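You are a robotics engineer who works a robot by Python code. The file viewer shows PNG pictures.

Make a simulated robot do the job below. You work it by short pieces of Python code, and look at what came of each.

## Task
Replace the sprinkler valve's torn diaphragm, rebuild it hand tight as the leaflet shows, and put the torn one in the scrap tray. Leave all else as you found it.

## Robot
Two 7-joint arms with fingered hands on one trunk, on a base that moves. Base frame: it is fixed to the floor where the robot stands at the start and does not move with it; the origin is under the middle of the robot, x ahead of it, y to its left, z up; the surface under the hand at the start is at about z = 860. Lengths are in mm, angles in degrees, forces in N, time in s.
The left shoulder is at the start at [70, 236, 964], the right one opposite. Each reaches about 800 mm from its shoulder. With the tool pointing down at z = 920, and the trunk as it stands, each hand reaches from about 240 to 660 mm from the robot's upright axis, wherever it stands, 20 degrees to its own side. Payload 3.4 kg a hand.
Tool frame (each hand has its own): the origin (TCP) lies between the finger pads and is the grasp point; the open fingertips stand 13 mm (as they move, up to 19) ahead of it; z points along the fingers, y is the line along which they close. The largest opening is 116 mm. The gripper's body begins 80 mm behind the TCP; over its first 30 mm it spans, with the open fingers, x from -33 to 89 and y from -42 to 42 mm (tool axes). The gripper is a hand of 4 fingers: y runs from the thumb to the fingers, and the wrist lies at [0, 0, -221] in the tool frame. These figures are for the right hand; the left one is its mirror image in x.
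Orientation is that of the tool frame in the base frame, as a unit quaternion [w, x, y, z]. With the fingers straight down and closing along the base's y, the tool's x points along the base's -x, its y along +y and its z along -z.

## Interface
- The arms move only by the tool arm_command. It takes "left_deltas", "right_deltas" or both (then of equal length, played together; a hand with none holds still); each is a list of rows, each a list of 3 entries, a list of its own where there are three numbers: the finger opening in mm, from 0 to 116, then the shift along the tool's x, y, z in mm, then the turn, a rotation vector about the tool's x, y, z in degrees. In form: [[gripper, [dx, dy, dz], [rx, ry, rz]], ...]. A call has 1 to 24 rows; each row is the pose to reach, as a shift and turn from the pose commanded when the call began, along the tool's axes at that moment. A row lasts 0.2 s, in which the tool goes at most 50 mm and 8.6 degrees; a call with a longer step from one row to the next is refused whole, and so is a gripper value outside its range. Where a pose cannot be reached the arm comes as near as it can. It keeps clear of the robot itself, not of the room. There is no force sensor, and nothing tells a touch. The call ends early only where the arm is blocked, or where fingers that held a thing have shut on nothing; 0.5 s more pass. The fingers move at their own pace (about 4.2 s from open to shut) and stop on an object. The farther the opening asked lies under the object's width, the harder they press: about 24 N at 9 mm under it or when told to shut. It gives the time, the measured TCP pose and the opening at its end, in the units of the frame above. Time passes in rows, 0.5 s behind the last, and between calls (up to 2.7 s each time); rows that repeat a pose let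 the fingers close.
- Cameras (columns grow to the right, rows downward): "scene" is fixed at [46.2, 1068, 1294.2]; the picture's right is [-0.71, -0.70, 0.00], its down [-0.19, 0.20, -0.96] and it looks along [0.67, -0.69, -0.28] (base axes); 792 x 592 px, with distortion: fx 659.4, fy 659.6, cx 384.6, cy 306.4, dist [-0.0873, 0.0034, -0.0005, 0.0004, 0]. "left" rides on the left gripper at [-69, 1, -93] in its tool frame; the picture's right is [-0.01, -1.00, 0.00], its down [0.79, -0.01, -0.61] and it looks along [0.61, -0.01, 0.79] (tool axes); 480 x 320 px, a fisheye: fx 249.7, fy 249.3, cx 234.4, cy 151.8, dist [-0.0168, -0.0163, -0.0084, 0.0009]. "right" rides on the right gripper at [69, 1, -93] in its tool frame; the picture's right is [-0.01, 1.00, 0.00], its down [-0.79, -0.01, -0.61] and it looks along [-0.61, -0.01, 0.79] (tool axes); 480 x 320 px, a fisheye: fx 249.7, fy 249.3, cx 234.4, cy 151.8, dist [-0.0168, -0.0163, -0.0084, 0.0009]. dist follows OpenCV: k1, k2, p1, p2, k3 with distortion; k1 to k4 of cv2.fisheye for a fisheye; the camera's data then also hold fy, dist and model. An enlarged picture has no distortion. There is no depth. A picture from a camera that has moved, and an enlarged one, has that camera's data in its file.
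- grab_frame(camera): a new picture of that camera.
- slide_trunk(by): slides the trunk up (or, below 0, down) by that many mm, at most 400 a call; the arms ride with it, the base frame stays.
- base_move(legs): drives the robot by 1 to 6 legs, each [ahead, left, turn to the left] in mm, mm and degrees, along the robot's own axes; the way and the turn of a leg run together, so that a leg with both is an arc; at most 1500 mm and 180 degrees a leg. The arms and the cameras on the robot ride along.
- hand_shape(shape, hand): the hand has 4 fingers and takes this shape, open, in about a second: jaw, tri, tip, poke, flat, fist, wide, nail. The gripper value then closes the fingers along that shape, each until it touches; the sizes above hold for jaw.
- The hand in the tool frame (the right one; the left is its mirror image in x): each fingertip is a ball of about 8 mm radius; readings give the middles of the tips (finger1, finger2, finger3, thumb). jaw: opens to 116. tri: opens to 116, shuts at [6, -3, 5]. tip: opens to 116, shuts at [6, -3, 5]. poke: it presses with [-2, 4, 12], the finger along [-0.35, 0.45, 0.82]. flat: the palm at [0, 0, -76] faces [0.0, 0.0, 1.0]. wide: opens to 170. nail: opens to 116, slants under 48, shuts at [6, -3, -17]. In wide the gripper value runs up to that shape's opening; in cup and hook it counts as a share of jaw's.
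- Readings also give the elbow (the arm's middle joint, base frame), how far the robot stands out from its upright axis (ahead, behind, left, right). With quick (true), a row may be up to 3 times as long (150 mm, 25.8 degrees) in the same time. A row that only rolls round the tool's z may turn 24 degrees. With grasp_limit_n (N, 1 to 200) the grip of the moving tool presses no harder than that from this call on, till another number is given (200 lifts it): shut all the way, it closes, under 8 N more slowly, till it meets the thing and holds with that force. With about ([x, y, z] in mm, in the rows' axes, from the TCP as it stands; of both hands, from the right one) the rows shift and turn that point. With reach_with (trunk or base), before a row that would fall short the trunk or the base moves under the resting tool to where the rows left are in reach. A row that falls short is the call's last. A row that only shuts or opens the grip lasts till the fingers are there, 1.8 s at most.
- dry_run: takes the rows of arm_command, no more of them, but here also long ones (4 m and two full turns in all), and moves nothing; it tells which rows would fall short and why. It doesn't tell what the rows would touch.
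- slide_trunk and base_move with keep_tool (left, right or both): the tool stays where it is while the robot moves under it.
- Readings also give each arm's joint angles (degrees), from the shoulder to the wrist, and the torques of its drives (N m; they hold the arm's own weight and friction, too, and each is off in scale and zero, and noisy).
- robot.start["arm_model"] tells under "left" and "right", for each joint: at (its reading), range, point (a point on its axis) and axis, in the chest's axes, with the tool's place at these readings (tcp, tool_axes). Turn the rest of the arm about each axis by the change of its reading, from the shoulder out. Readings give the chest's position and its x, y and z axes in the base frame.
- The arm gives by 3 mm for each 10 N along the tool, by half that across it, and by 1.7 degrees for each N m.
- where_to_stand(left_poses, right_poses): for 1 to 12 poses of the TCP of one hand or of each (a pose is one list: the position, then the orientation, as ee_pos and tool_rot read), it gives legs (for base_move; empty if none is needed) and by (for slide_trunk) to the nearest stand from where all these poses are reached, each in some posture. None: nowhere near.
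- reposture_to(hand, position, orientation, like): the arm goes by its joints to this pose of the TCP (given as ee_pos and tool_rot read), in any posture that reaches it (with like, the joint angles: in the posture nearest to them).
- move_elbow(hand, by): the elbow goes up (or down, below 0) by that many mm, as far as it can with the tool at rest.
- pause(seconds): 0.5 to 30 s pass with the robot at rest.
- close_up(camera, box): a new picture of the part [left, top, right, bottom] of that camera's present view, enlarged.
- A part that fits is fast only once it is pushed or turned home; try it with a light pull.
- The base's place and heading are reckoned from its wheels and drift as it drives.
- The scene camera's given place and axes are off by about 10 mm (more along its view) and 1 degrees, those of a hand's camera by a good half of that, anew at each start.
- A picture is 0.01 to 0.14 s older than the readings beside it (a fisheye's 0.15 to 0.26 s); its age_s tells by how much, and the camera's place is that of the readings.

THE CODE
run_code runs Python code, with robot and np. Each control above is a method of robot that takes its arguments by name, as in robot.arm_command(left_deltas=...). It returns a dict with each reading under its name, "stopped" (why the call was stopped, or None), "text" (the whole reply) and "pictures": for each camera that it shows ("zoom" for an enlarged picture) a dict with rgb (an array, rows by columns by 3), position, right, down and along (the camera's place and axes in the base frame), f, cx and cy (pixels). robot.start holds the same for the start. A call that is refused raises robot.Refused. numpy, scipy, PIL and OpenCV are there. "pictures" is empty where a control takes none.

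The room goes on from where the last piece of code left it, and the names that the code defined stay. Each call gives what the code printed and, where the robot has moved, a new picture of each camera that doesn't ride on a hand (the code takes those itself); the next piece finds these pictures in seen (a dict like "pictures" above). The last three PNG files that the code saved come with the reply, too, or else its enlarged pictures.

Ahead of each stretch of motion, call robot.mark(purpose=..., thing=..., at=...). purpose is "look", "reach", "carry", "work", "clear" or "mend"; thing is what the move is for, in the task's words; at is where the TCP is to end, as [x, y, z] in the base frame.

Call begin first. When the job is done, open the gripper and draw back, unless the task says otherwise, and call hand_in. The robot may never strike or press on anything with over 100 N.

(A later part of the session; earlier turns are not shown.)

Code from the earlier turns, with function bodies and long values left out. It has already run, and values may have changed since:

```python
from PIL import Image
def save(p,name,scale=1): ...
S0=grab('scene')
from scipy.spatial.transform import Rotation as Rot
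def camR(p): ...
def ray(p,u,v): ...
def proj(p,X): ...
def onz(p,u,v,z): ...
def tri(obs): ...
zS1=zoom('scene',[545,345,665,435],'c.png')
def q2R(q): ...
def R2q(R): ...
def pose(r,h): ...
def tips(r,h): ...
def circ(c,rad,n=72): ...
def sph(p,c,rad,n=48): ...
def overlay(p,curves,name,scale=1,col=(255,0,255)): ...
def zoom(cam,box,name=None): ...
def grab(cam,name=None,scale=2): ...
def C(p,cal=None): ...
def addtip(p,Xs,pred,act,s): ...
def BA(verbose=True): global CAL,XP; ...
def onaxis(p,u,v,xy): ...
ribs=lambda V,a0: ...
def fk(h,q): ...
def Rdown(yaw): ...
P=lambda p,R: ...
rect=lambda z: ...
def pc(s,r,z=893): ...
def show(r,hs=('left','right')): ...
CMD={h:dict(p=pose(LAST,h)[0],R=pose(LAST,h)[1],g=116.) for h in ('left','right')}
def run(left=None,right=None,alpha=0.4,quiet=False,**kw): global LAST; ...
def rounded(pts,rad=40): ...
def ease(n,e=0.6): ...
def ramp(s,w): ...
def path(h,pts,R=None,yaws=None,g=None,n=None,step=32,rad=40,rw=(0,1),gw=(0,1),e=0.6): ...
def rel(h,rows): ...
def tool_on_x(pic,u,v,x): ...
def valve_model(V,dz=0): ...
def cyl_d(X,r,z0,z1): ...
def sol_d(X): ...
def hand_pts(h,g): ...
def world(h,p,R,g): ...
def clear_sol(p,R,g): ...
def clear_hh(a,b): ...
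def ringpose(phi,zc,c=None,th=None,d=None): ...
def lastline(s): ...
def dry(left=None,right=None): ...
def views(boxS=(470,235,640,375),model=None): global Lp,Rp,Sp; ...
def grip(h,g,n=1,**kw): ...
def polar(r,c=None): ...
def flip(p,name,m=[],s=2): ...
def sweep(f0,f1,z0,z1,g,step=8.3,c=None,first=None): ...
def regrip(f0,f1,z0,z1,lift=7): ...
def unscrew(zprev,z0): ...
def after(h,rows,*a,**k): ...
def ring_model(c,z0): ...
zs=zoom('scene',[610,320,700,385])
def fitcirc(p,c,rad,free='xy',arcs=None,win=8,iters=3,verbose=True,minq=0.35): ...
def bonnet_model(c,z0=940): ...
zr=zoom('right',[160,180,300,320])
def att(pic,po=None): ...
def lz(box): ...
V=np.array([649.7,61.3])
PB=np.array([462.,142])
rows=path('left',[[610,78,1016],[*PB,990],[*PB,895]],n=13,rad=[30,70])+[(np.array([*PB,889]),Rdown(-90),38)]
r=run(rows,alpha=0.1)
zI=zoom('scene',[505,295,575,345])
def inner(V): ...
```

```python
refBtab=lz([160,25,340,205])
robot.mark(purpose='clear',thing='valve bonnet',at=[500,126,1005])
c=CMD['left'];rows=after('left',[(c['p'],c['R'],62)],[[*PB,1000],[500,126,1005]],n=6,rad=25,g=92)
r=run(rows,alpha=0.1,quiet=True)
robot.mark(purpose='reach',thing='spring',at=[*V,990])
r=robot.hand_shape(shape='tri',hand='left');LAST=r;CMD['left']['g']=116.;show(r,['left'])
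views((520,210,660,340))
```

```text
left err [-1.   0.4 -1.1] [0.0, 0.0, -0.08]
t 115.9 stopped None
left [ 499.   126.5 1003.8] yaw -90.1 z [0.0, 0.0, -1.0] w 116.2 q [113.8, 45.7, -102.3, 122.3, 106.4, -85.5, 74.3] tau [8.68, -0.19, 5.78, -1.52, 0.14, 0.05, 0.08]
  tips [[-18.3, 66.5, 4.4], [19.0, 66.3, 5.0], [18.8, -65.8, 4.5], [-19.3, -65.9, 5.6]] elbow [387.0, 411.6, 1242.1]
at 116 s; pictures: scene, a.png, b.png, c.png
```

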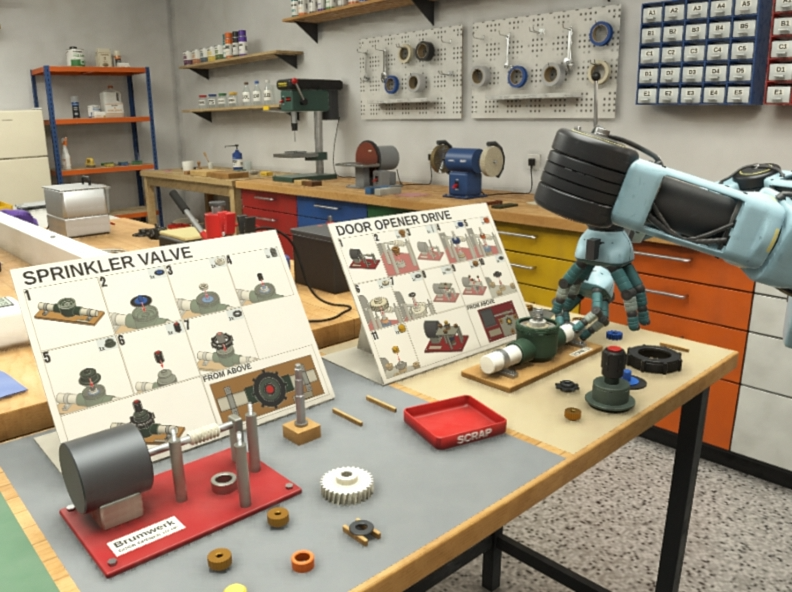

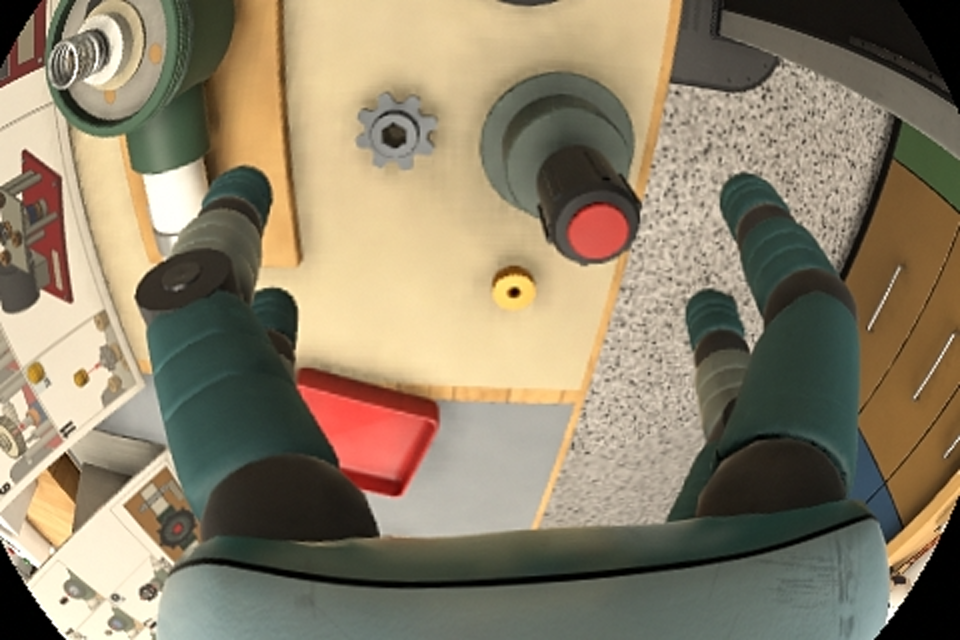

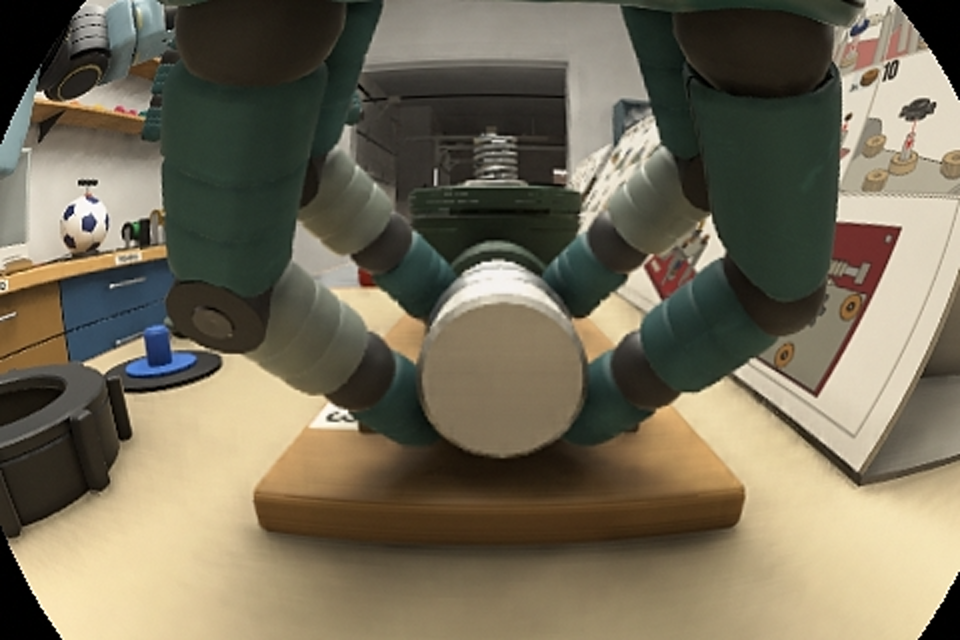

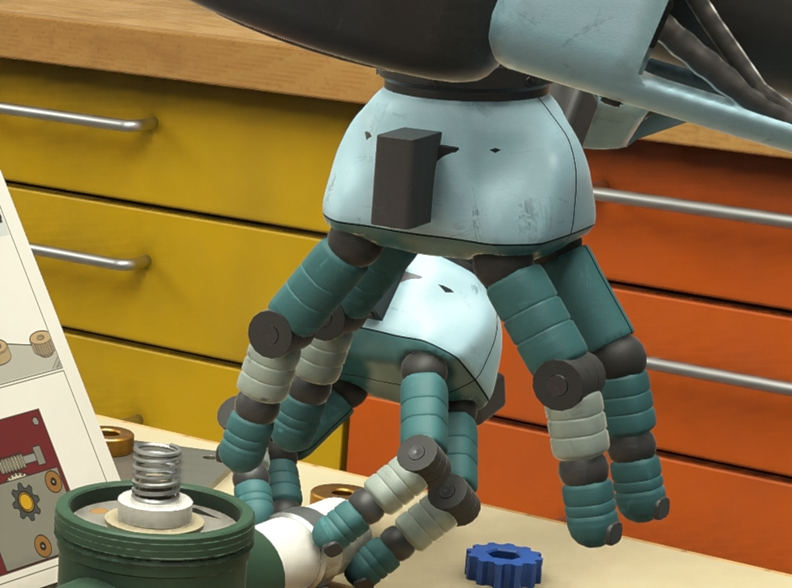

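```python
Lover=att(Lp)
rows=path('left',[[V[0],V[1]+10,990]],n=13,g=40)
r=run(rows,alpha=0.1)
views((480,235,620,345))
```

```text
left err [-1.2 -0.4  0.4] [0.0, 0.0, -0.07]
t 119.1 stopped None
left [648.5  70.9 990.4] yaw -90.1 z [0.0, 0.0, -1.0] w 36.2 q [106.0, 20.2, -103.8, 77.2, 106.4, -85.6, 54.7] tau [12.72, 0.72, 5.99, -1.33, 0.07, 0.16, 0.08]
  tips [[-18.5, 24.0, 3.8], [19.1, 25.2, 4.1], [19.2, -25.3, 3.5], [-19.5, -24.0, 3.4]] elbow [450.5, 301.7, 1227.3]
at 119 s; pictures: scene, a.png, b.png, c.png
```

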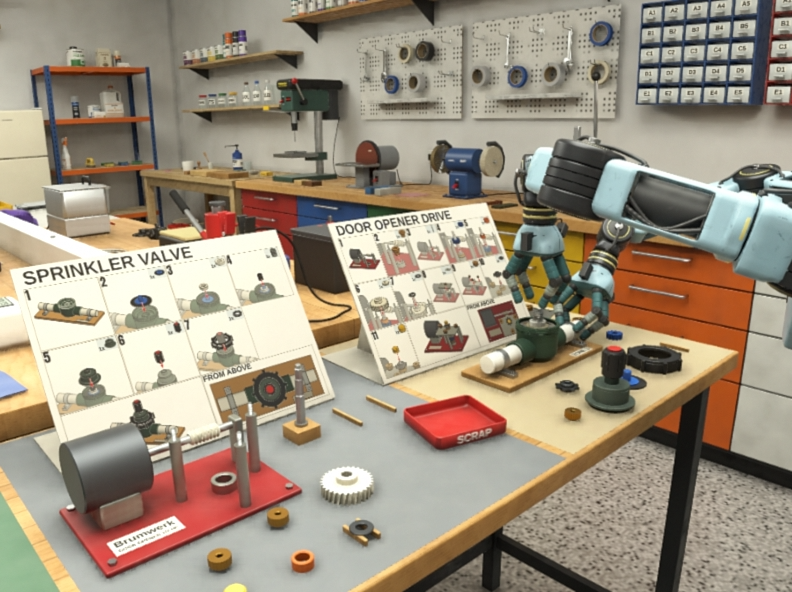

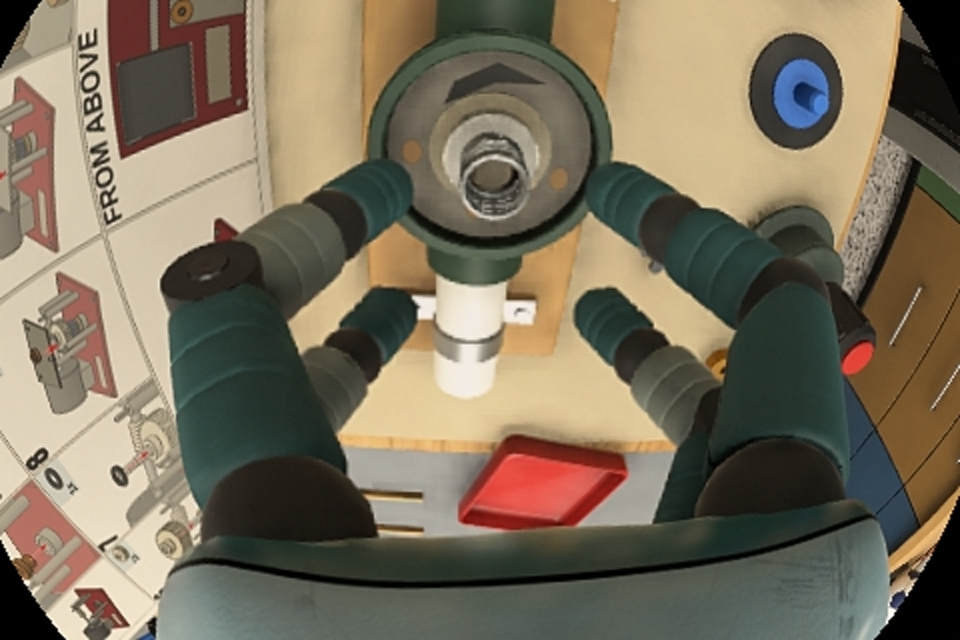

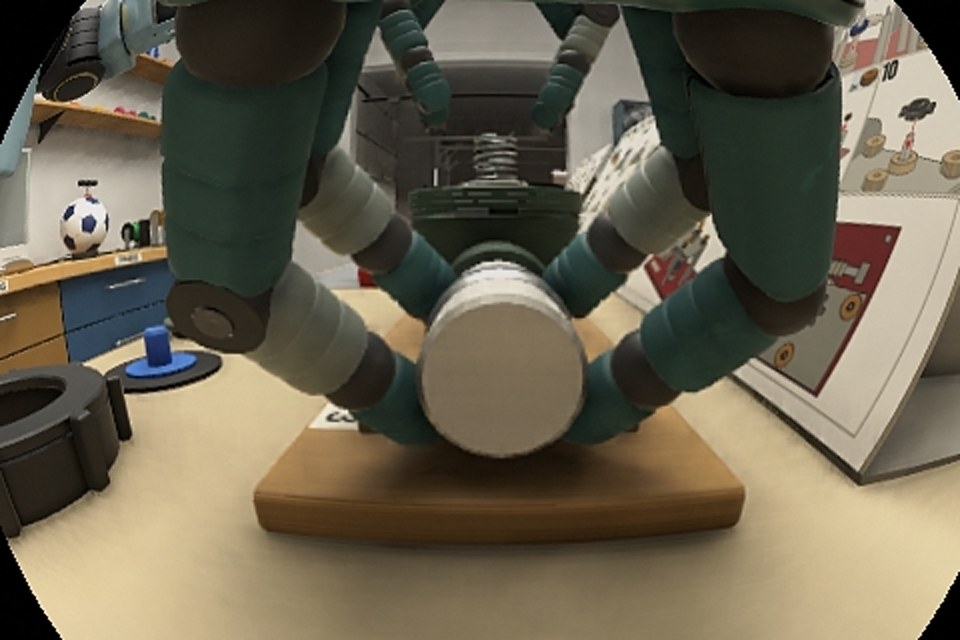

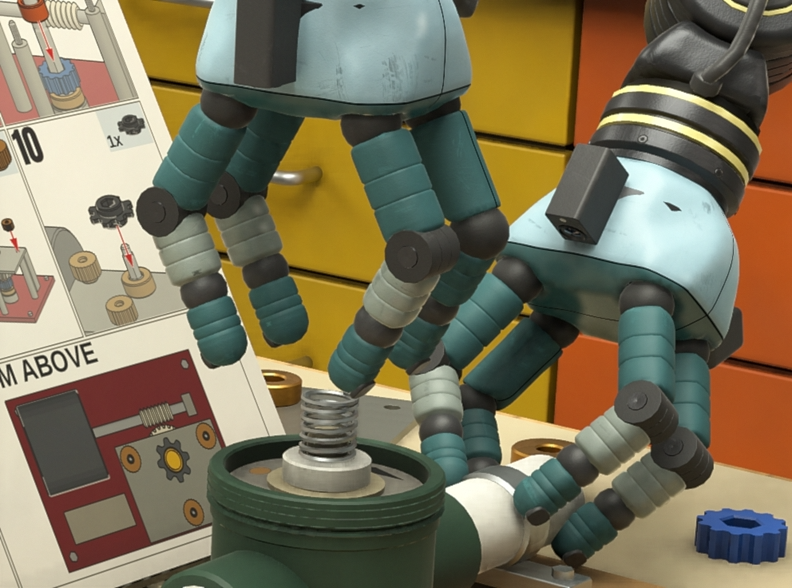

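```python
zl=lz([175,5,315,135]);refIn=zl
fr=fitcirc(zl,[*V,937],39.3,'xyz',arcs=[(-60,10),(170,240)],win=10)
fi=fitcirc(zl,[*V,930.5],33.5,'xyz',arcs=[(-180,0),(50,130)],win=8)
fp=fitcirc(zl,[*V,933],20,'xyz',arcs=[(-210,30)],win=6)
fw=fitcirc(zl,[*V,941],15,'xy',arcs=[(-210,30)],win=6)
fs=fitcirc(zl,[*V,963],9.8,'xy',arcs=[(-20,200)],win=6)
overlay(zl,[circ(f[:3],f[3]) for f in (fr,fi,fp,fw,fs)],'a.png',2)
flip(zoom('right',[185,195,285,295]),'b.png')
```

```text
fit [650.25, 60.09, 939.45, 39.3] n 41 / 48 med res 0.33
fit [650.15, 60.95, 933.48, 33.5] n 87 / 87 med res 0.28
fit [650.05, 61.55, 933.45, 20.0] n 80 / 80 med res 0.04
fit [650.01, 61.69, 941.0, 15.0] n 76 / 80 med res 0.22
fit [650.08, 60.78, 963.0, 9.8] n 69 / 74 med res 0.67
at 119 s; pictures: a.png, b.png
```

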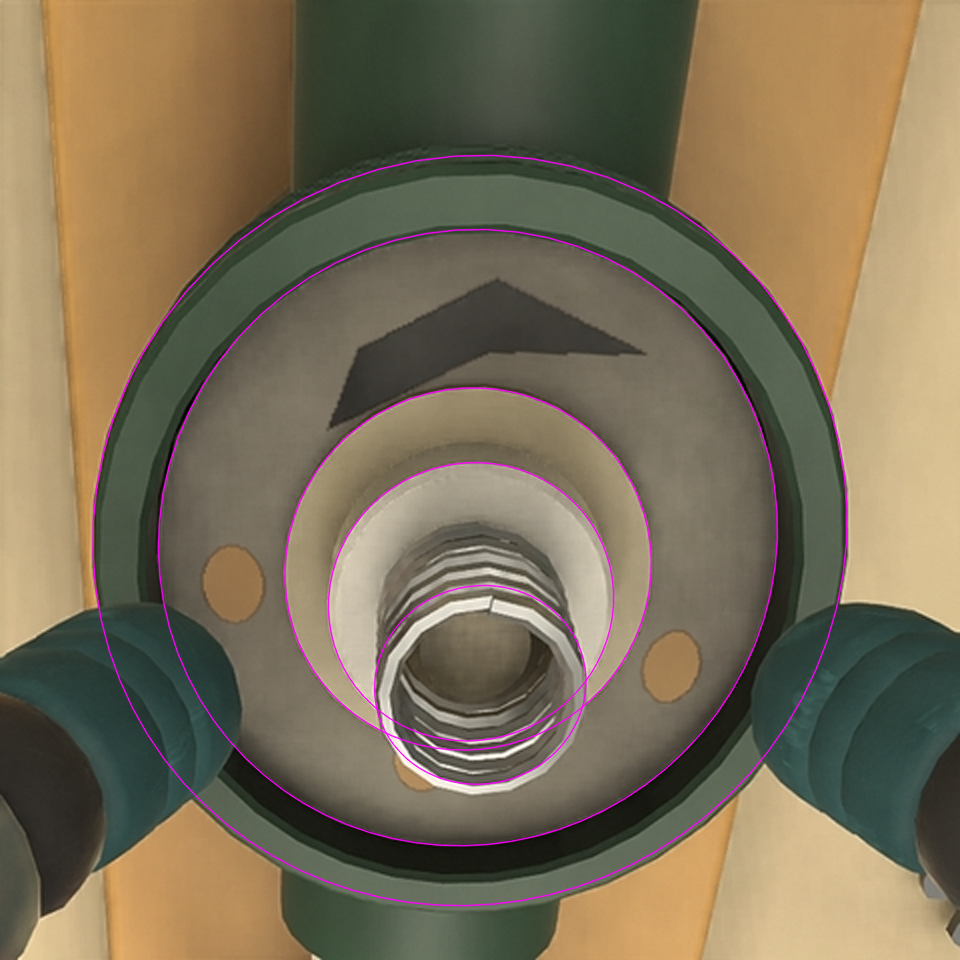

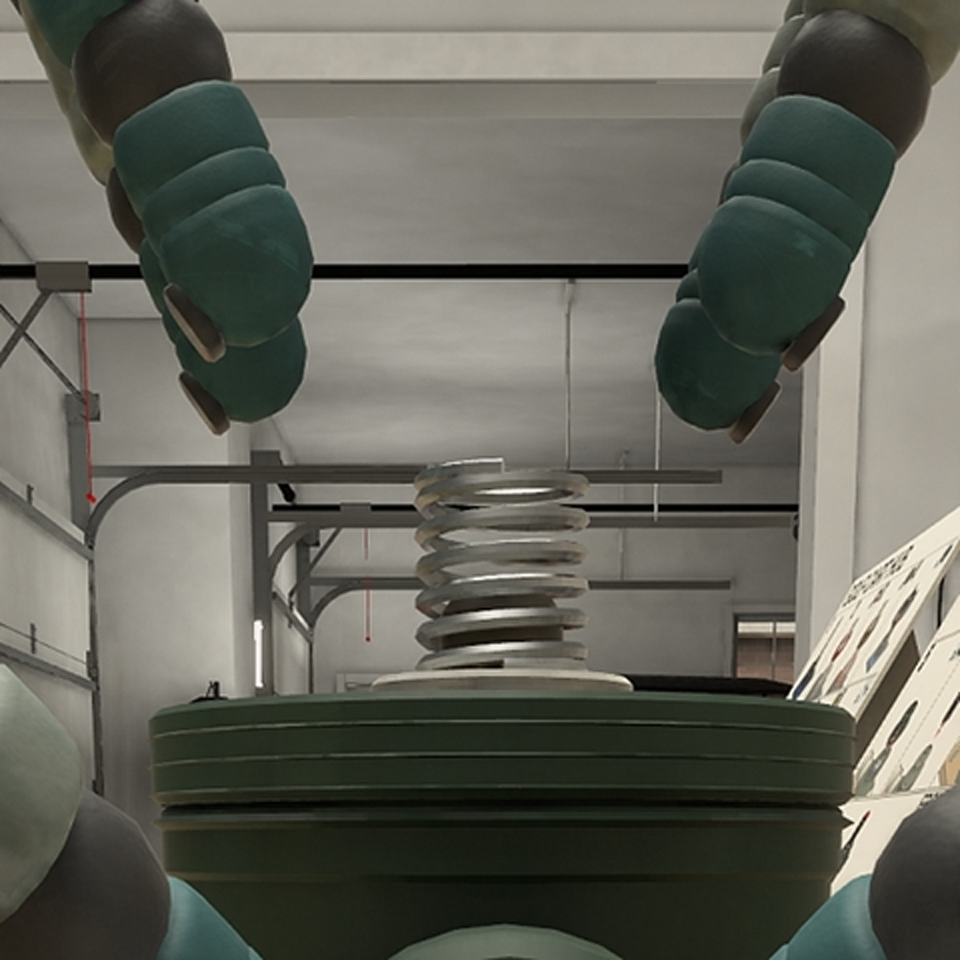

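```python
V=np.array([650.,61.5])
T=np.array([V[0],V[1]+19,961])
robot.mark(purpose='reach',thing='spring',at=T.tolist())
rows=path('left',[[T[0],T[1],978],T],n=4,rad=10)
rows+=[(T,rows[-1][1],21)]
r=run(rows,alpha=0.1)
def close_views(m=[],boxS=(500,280,580,340),boxL=(175,30,315,160),boxR=(185,195,285,295)):
    global zl,zr,zs
    zl=lz(boxL);zr=zoom('right',boxR);zs=zoom('scene',boxS)
    overlay(zl,m,'a.png',2);flip(zr,'b.png');overlay(C(zs),[],'c.png')
close_views();refS=zl;refSr=zr
```

```text
left err [-1.1  1.7 -1.3] [0.0, 0.0, -0.07]
t 121.8 stopped None
left [648.9  82.2 959.7] yaw -90.1 z [0.0, 0.0, -1.0] w 20.1 q [103.3, 21.9, -104.9, 79.2, 103.9, -82.8, 54.9] tau [12.52, 0.61, 6.14, -1.25, 0.13, 0.08, 0.08]
  tips [[-19.0, 16.9, 3.5], [19.4, 14.4, 3.4], [19.3, -14.1, 2.9], [-19.4, -16.6, 4.0]] elbow [448.4, 313.0, 1216.1]
at 122 s; pictures: scene, a.png, b.png, c.png
```

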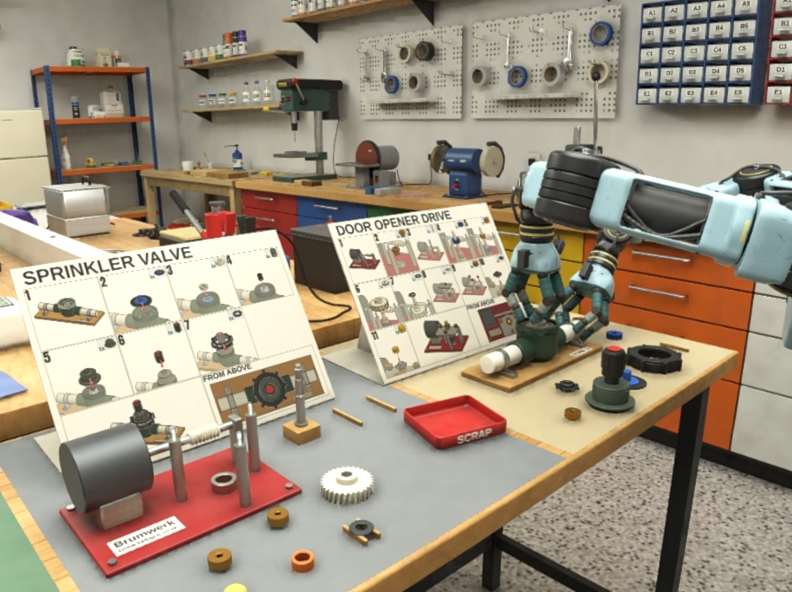

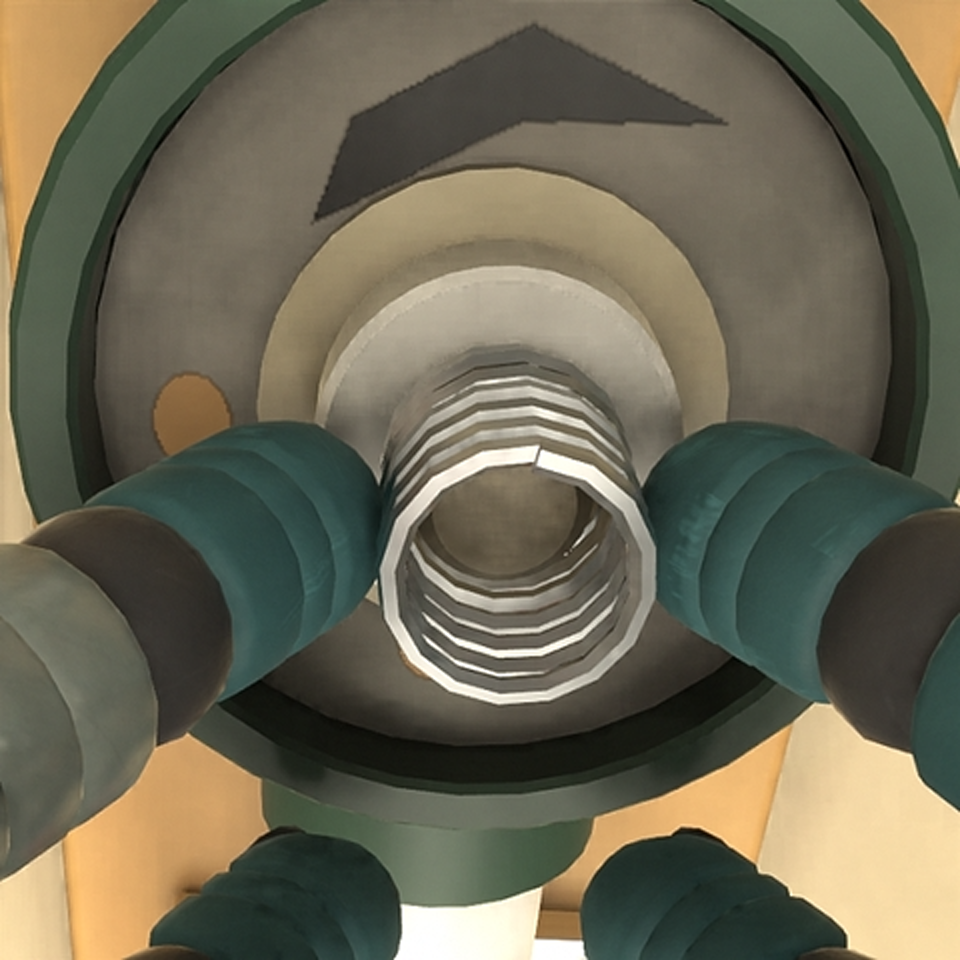

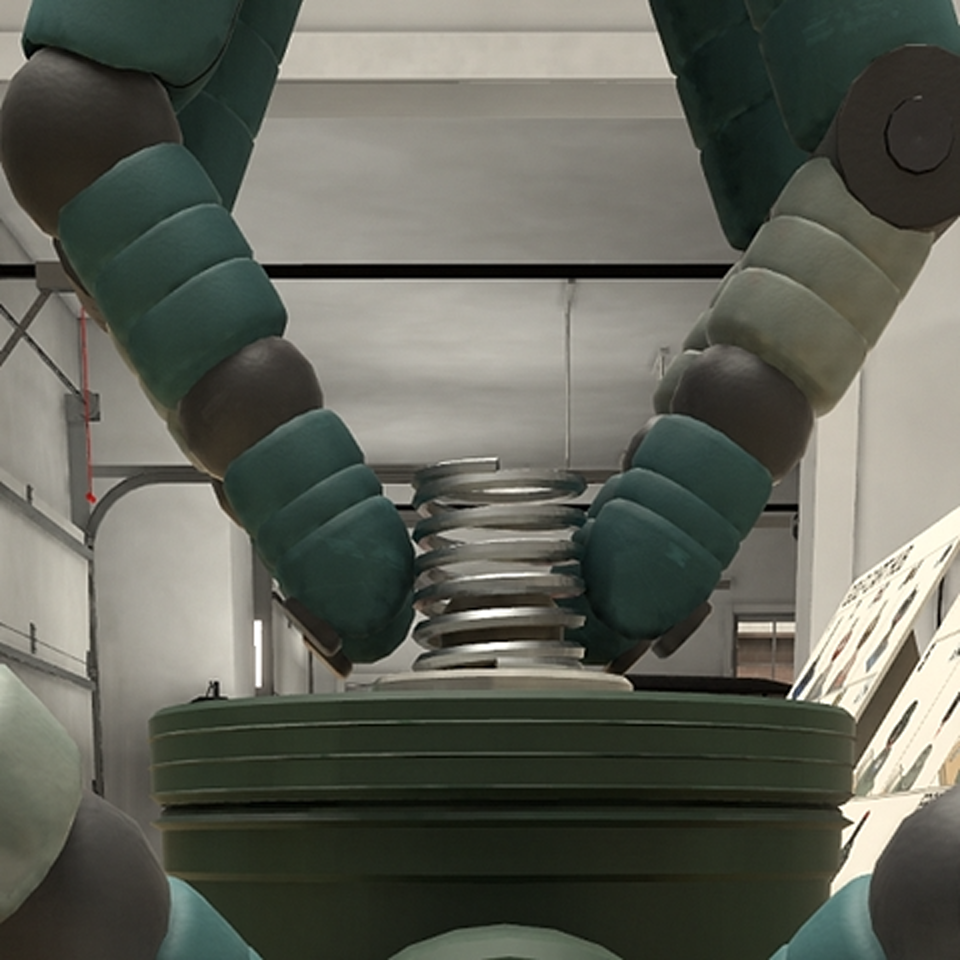

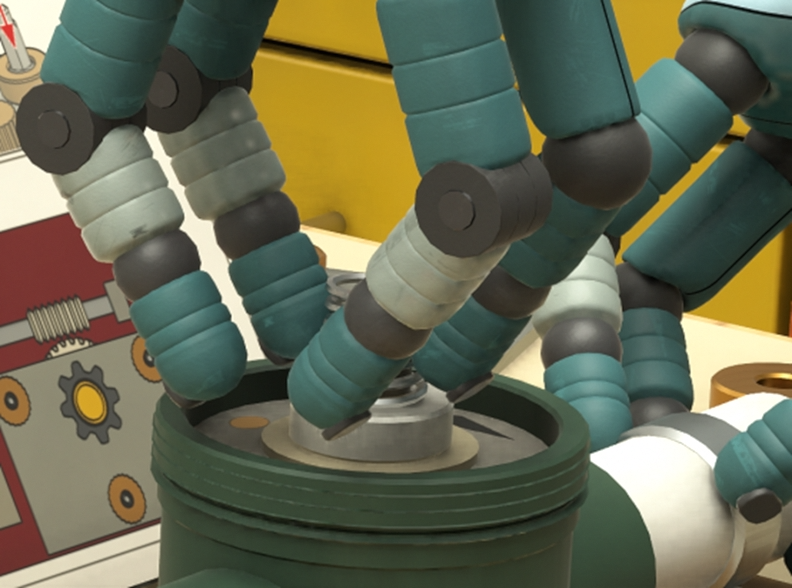

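```python
fp=fitcirc(zl,[*V,933],20,'xyz',arcs=[(-180,0)],win=8)
PS=np.array([545.,225])
robot.mark(purpose='carry',thing='spring to the table',at=[PS[0],PS[1]+19,879])
c=CMD['left'];rows=[(np.array([*c['p'][:2],z]),c['R'],21) for z in (966,975)]
rows=after('left',rows,[[*c['p'][:2],1005],[PS[0],PS[1]+19,965],[PS[0],PS[1]+19,886]],n=12,rad=[20,50],e=.5)
r=run(rows,alpha=0.1)
zl=lz((175,30,315,160));save(zl,'a.png',2)
uv=proj(C(S0),[*PS,875])[0];zs=zoom('scene',[uv[0]-45,uv[1]-35,uv[0]+45,uv[1]+30]);overlay(C(zs),[circ([*PS,860],9.8)],'c.png')
```

```text
fit [650.0, 62.27, 933.37, 20.0] n 60 / 60 med res 0.13
left err [-1.5 -0.7  0.9] [0.0, 0.0, -0.06]
t 125.2 stopped None
left [543.5 243.3 886.9] yaw -90.1 z [0.0, 0.0, -1.0] w 20.4 q [102.0, 61.8, -113.5, 116.4, 89.3, -76.0, 53.7] tau [8.3, -0.24, 6.13, 0.13, 0.09, 0.15, 0.1]
  tips [[-19.0, 18.5, 4.0], [18.9, 18.2, 5.0], [19.0, -18.9, 5.0], [-19.3, -17.6, 5.0]] elbow [341.0, 463.0, 1185.4]
at 125 s; pictures: scene, a.png, c.png
```

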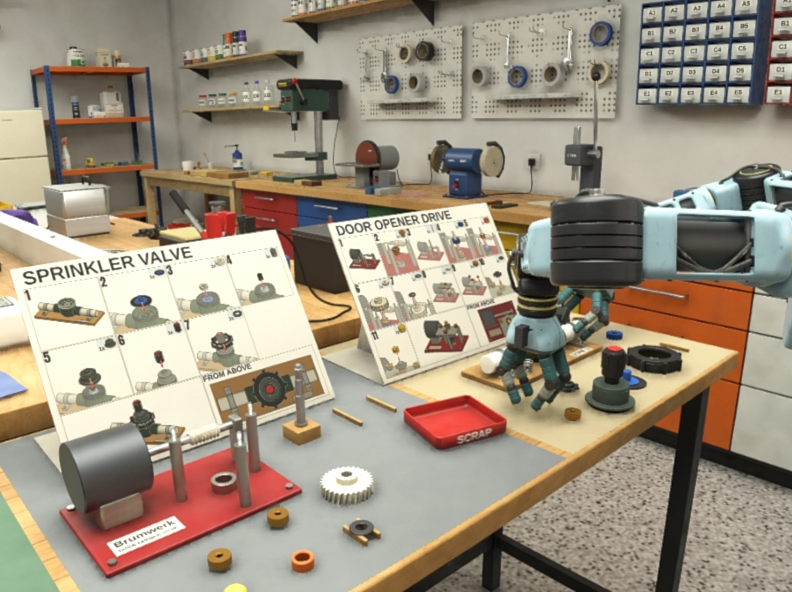

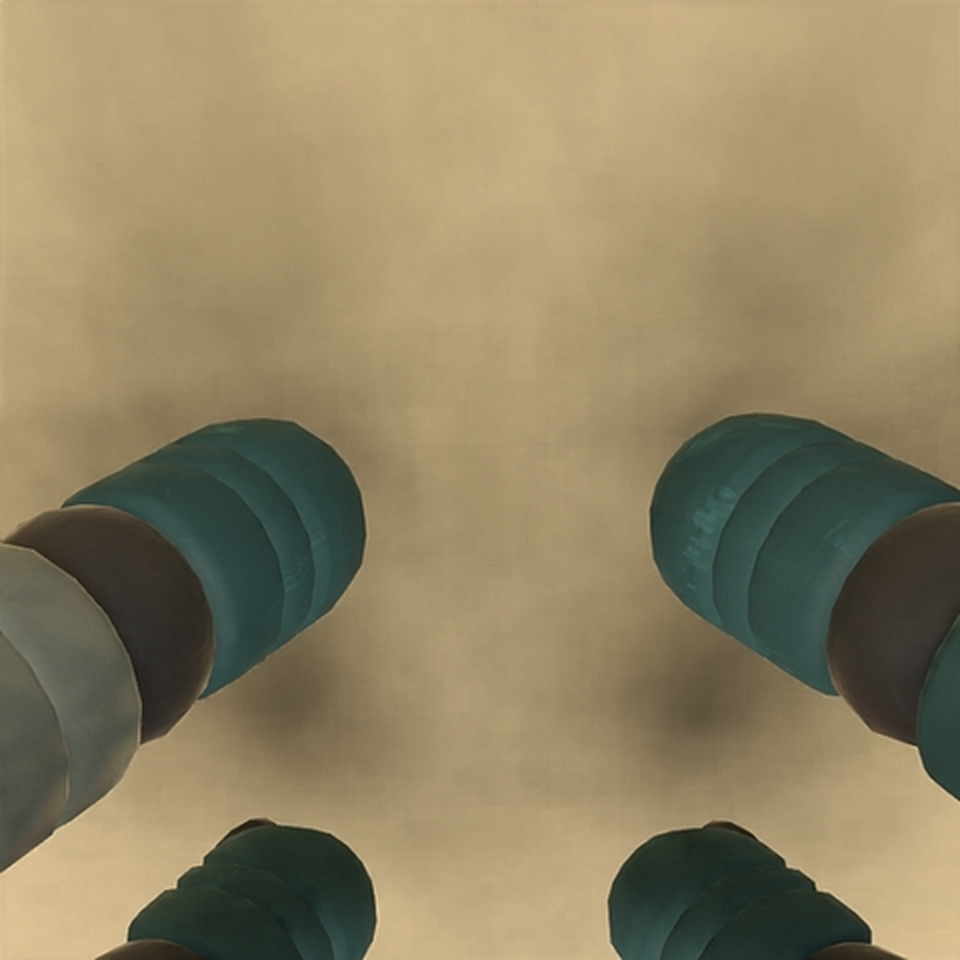

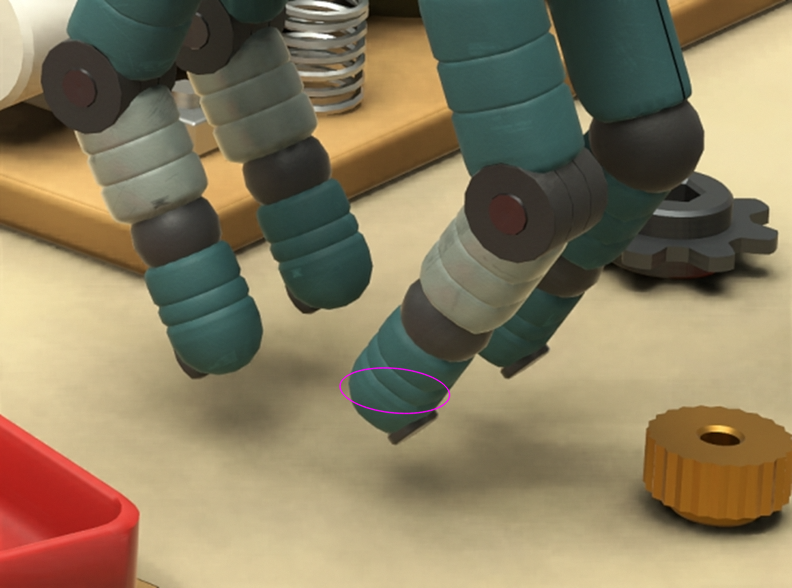

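```python
Lp=att(grab('left'));save(Lp,'a.png',2)
zs=zoom('scene',[480,300,590,400]);save(zs,'b.png')
zr=zoom('right',[220,130,340,250]);flip(zr,'c.png')
```

```text
at 125 s; pictures: a.png, b.png, c.png
```

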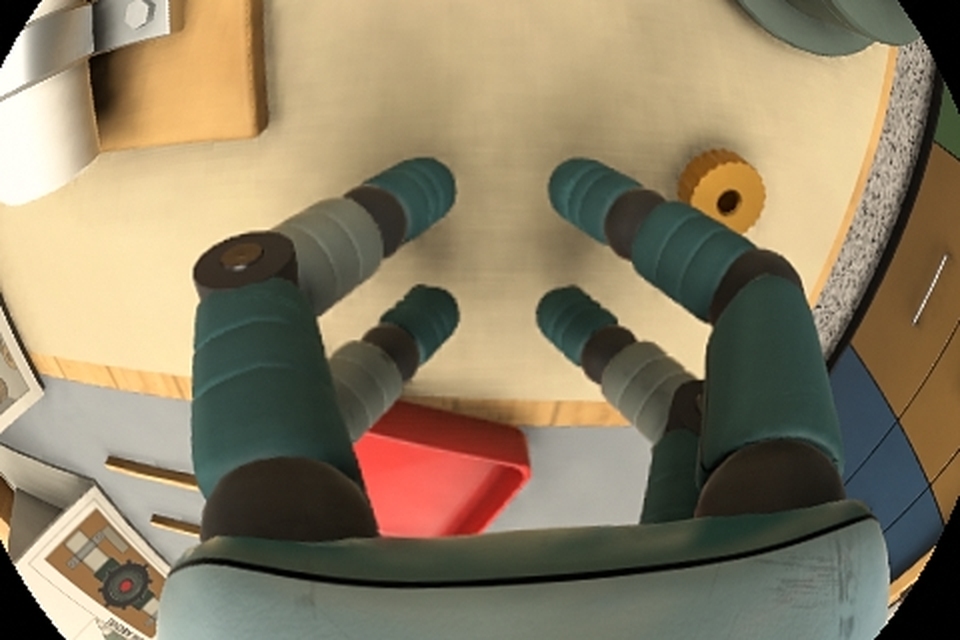

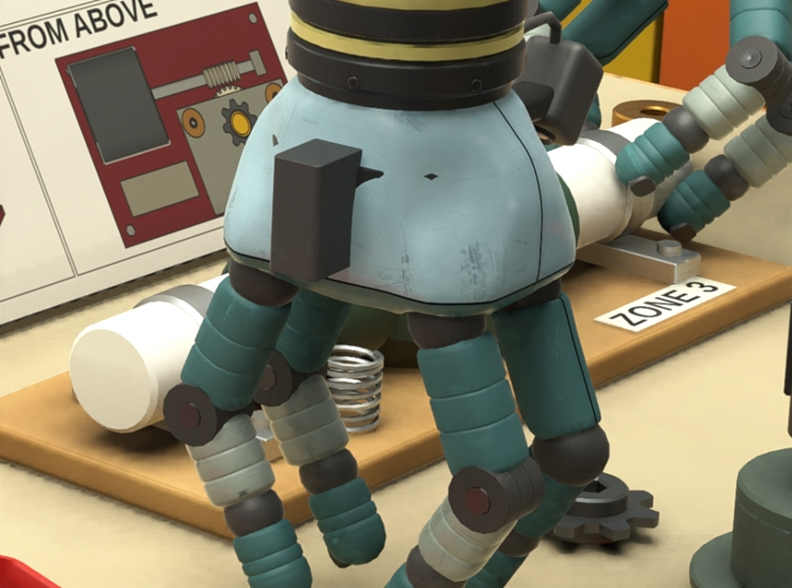

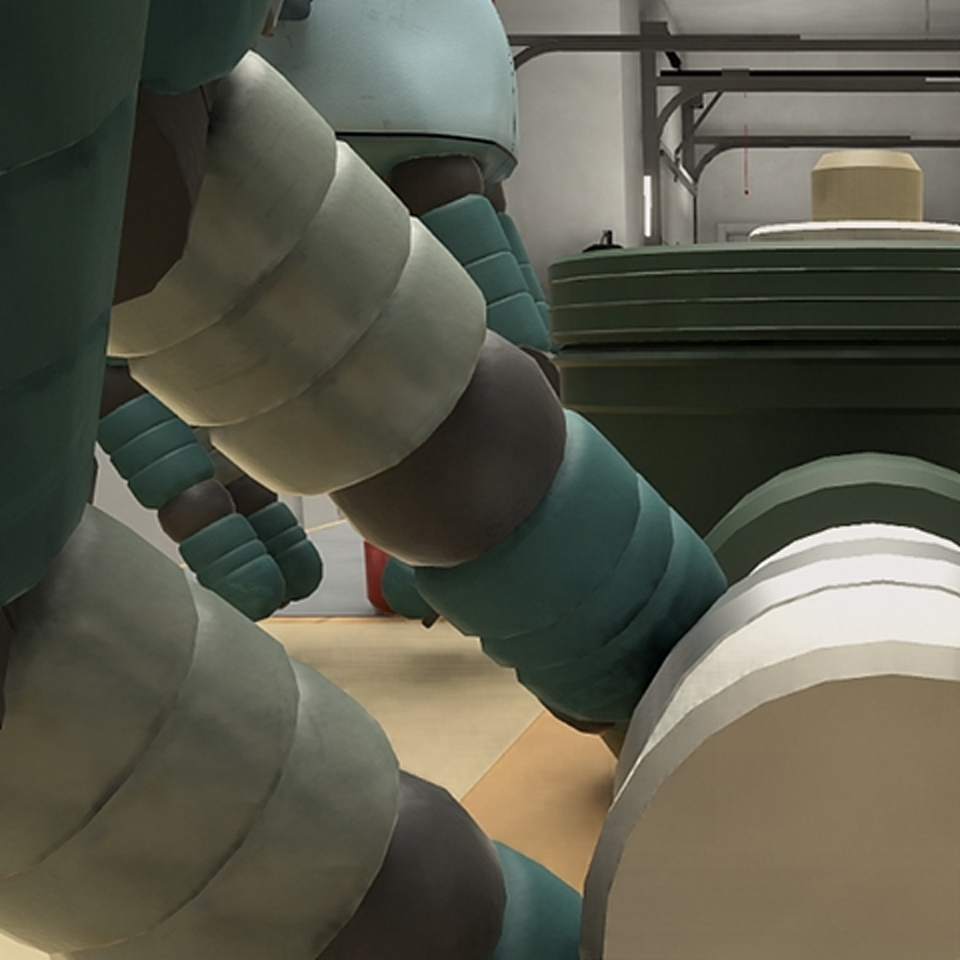

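```python
print('spring',onz(C(zs),353,424,869))
def pinch(P,th=13,phi=-90):
    R=Rot.from_euler('z',phi,degrees=True).as_matrix()@Rot.from_euler('y',th,degrees=True).as_matrix()@Rdown(0)
    return np.array(P,float)-R@[-19,0,4.5],R
T,Rw=pinch([*V,951])
robot.mark(purpose='reach',thing='washer',at=pinch([*V,942])[0].tolist())
c=CMD['left']
rows=path('left',[[*c['p'][:2],975],[T[0],T[1],1005],T],R=Rw,g=36,n=13,rad=[50,25],rw=(.2,.8),gw=(0,.25))
r=run(rows,alpha=0.1)
close_views()
fp=fitcirc(zl,[*V,933.4],20,'xyz',arcs=[(-170,-10),(50,130)],win=10)
fw=fitcirc(zl,[*V,941.4],15,'xyz',arcs=[(-170,-10),(40,140)],win=10)
overlay(zl,[circ(f[:3],f[3]) for f in (fp,fw)],'a.png',2)
```

```text
spring [619.7 132.8 869. ]
left err [-0.7 -0.2 -0.1] [-0.17, -0.01, 0.08]
t 128.5 stopped None
left [649.3  78.8 959.6] yaw -89.9 z [-0.0, 0.222, -0.975] w 34.6 q [104.2, 12.0, -108.3, 72.4, 100.9, -90.9, 57.3] tau [13.11, 1.46, 5.53, -1.37, 0.02, -0.02, 0.09]
  tips [[-19.3, 25.8, 5.5], [18.5, 26.3, 5.8], [19.2, -25.8, 5.6], [-19.0, -25.6, 4.4]] elbow [458.0, 266.6, 1221.3]
fit [650.56, 63.04, 933.71, 20.0] n 69 / 81 med res 0.21
fit [650.55, 63.0, 941.86, 15.0] n 80 / 88 med res 0.07
at 128 s; pictures: scene, b.png, c.png, a.png
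```

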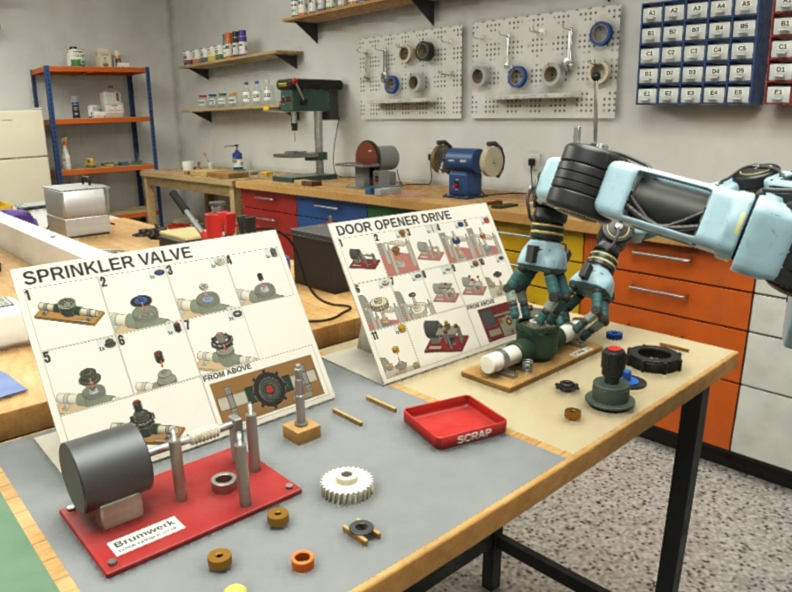

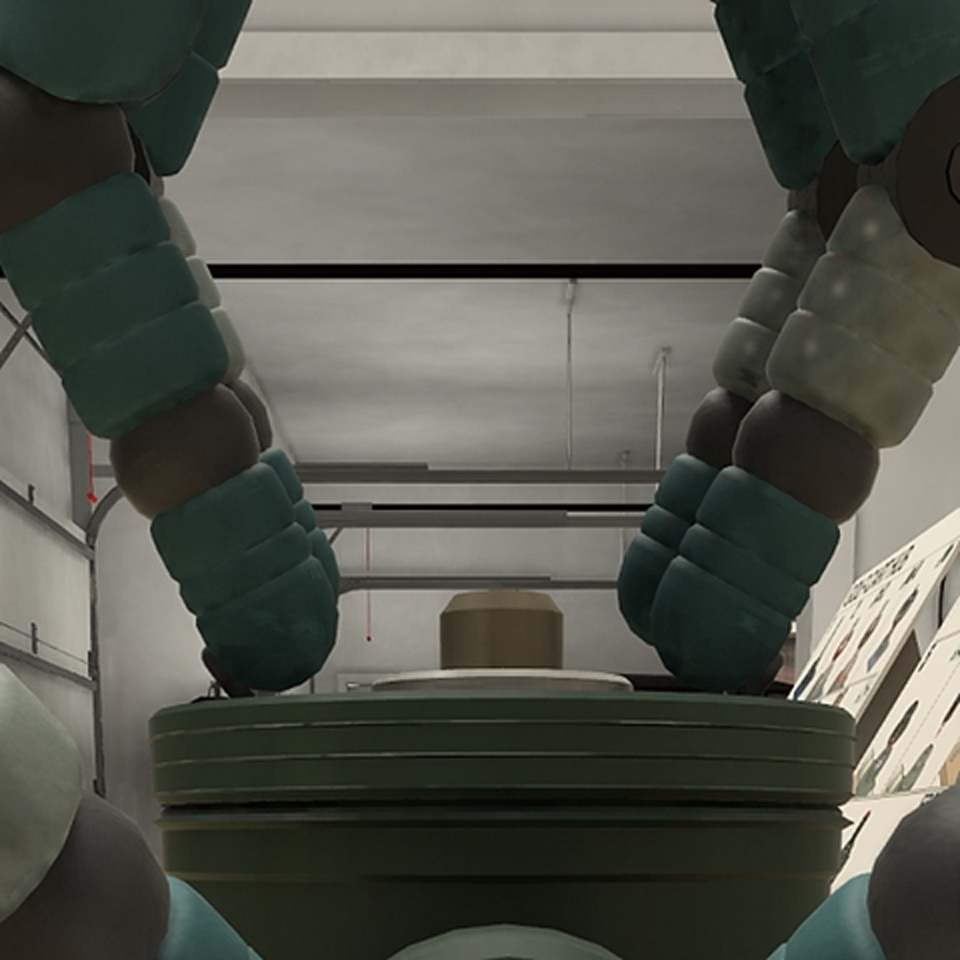

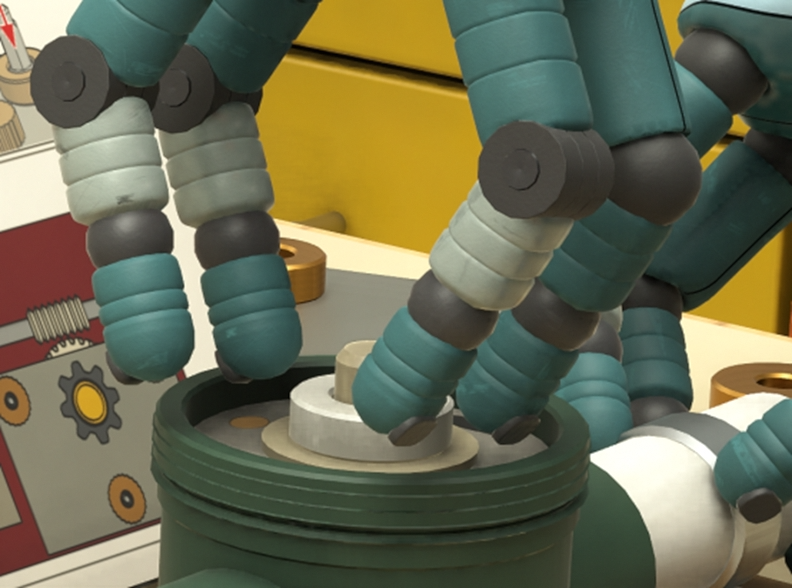

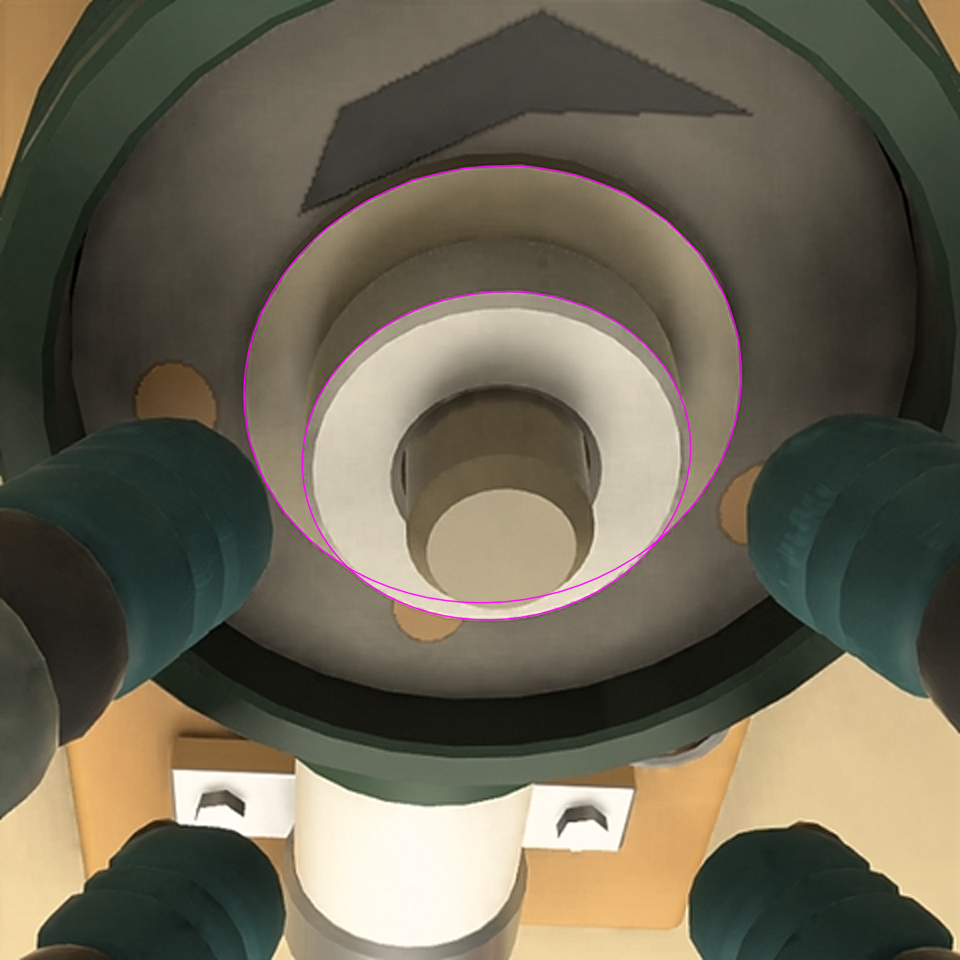

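```python
VW=np.array([650.7,62.6])
robot.mark(purpose='reach',thing='washer',at=pinch([*VW,942.6])[0].tolist())
rows=[(*pinch([*VW,z]),36) for z in (947,943.5,942.6)]+[(*pinch([*VW,942.6]),21)]
r=run(rows,alpha=0)
close_views();refW=zl;refWr=zr
fp=fitcirc(zl,[*VW,933.4],20,'xyz',arcs=[(-170,-10),(50,130)],win=10)
fw=fitcirc(zl,[*VW,941.8],15,'xyz',arcs=[(-160,-20),(40,140)],win=10)
```

```text
left err [ 1.2 -1.4 -0.1] [-0.17, -0.01, 0.08]
t 130.5 stopped None
left [651.9  78.7 951.2] yaw -89.9 z [-0.0, 0.222, -0.975] w 24.6 q [103.3, 11.9, -108.6, 71.9, 100.3, -90.2, 57.0] tau [12.76, 1.43, 5.34, -1.36, 0.02, -0.03, 0.08]
  tips [[-18.6, 20.5, 3.6], [19.7, 12.1, 2.0], [18.6, -11.8, 1.7], [-20.0, -21.5, 4.3]] elbow [459.1, 262.9, 1215.5]
fit [650.37, 62.93, 933.5, 20.0] n 61 / 81 med res 0.36
fit [650.71, 62.65, 942.15, 15.0] n 81 / 81 med res 0.33
at 131 s; pictures: scene, a.png, b.png, c.png
```

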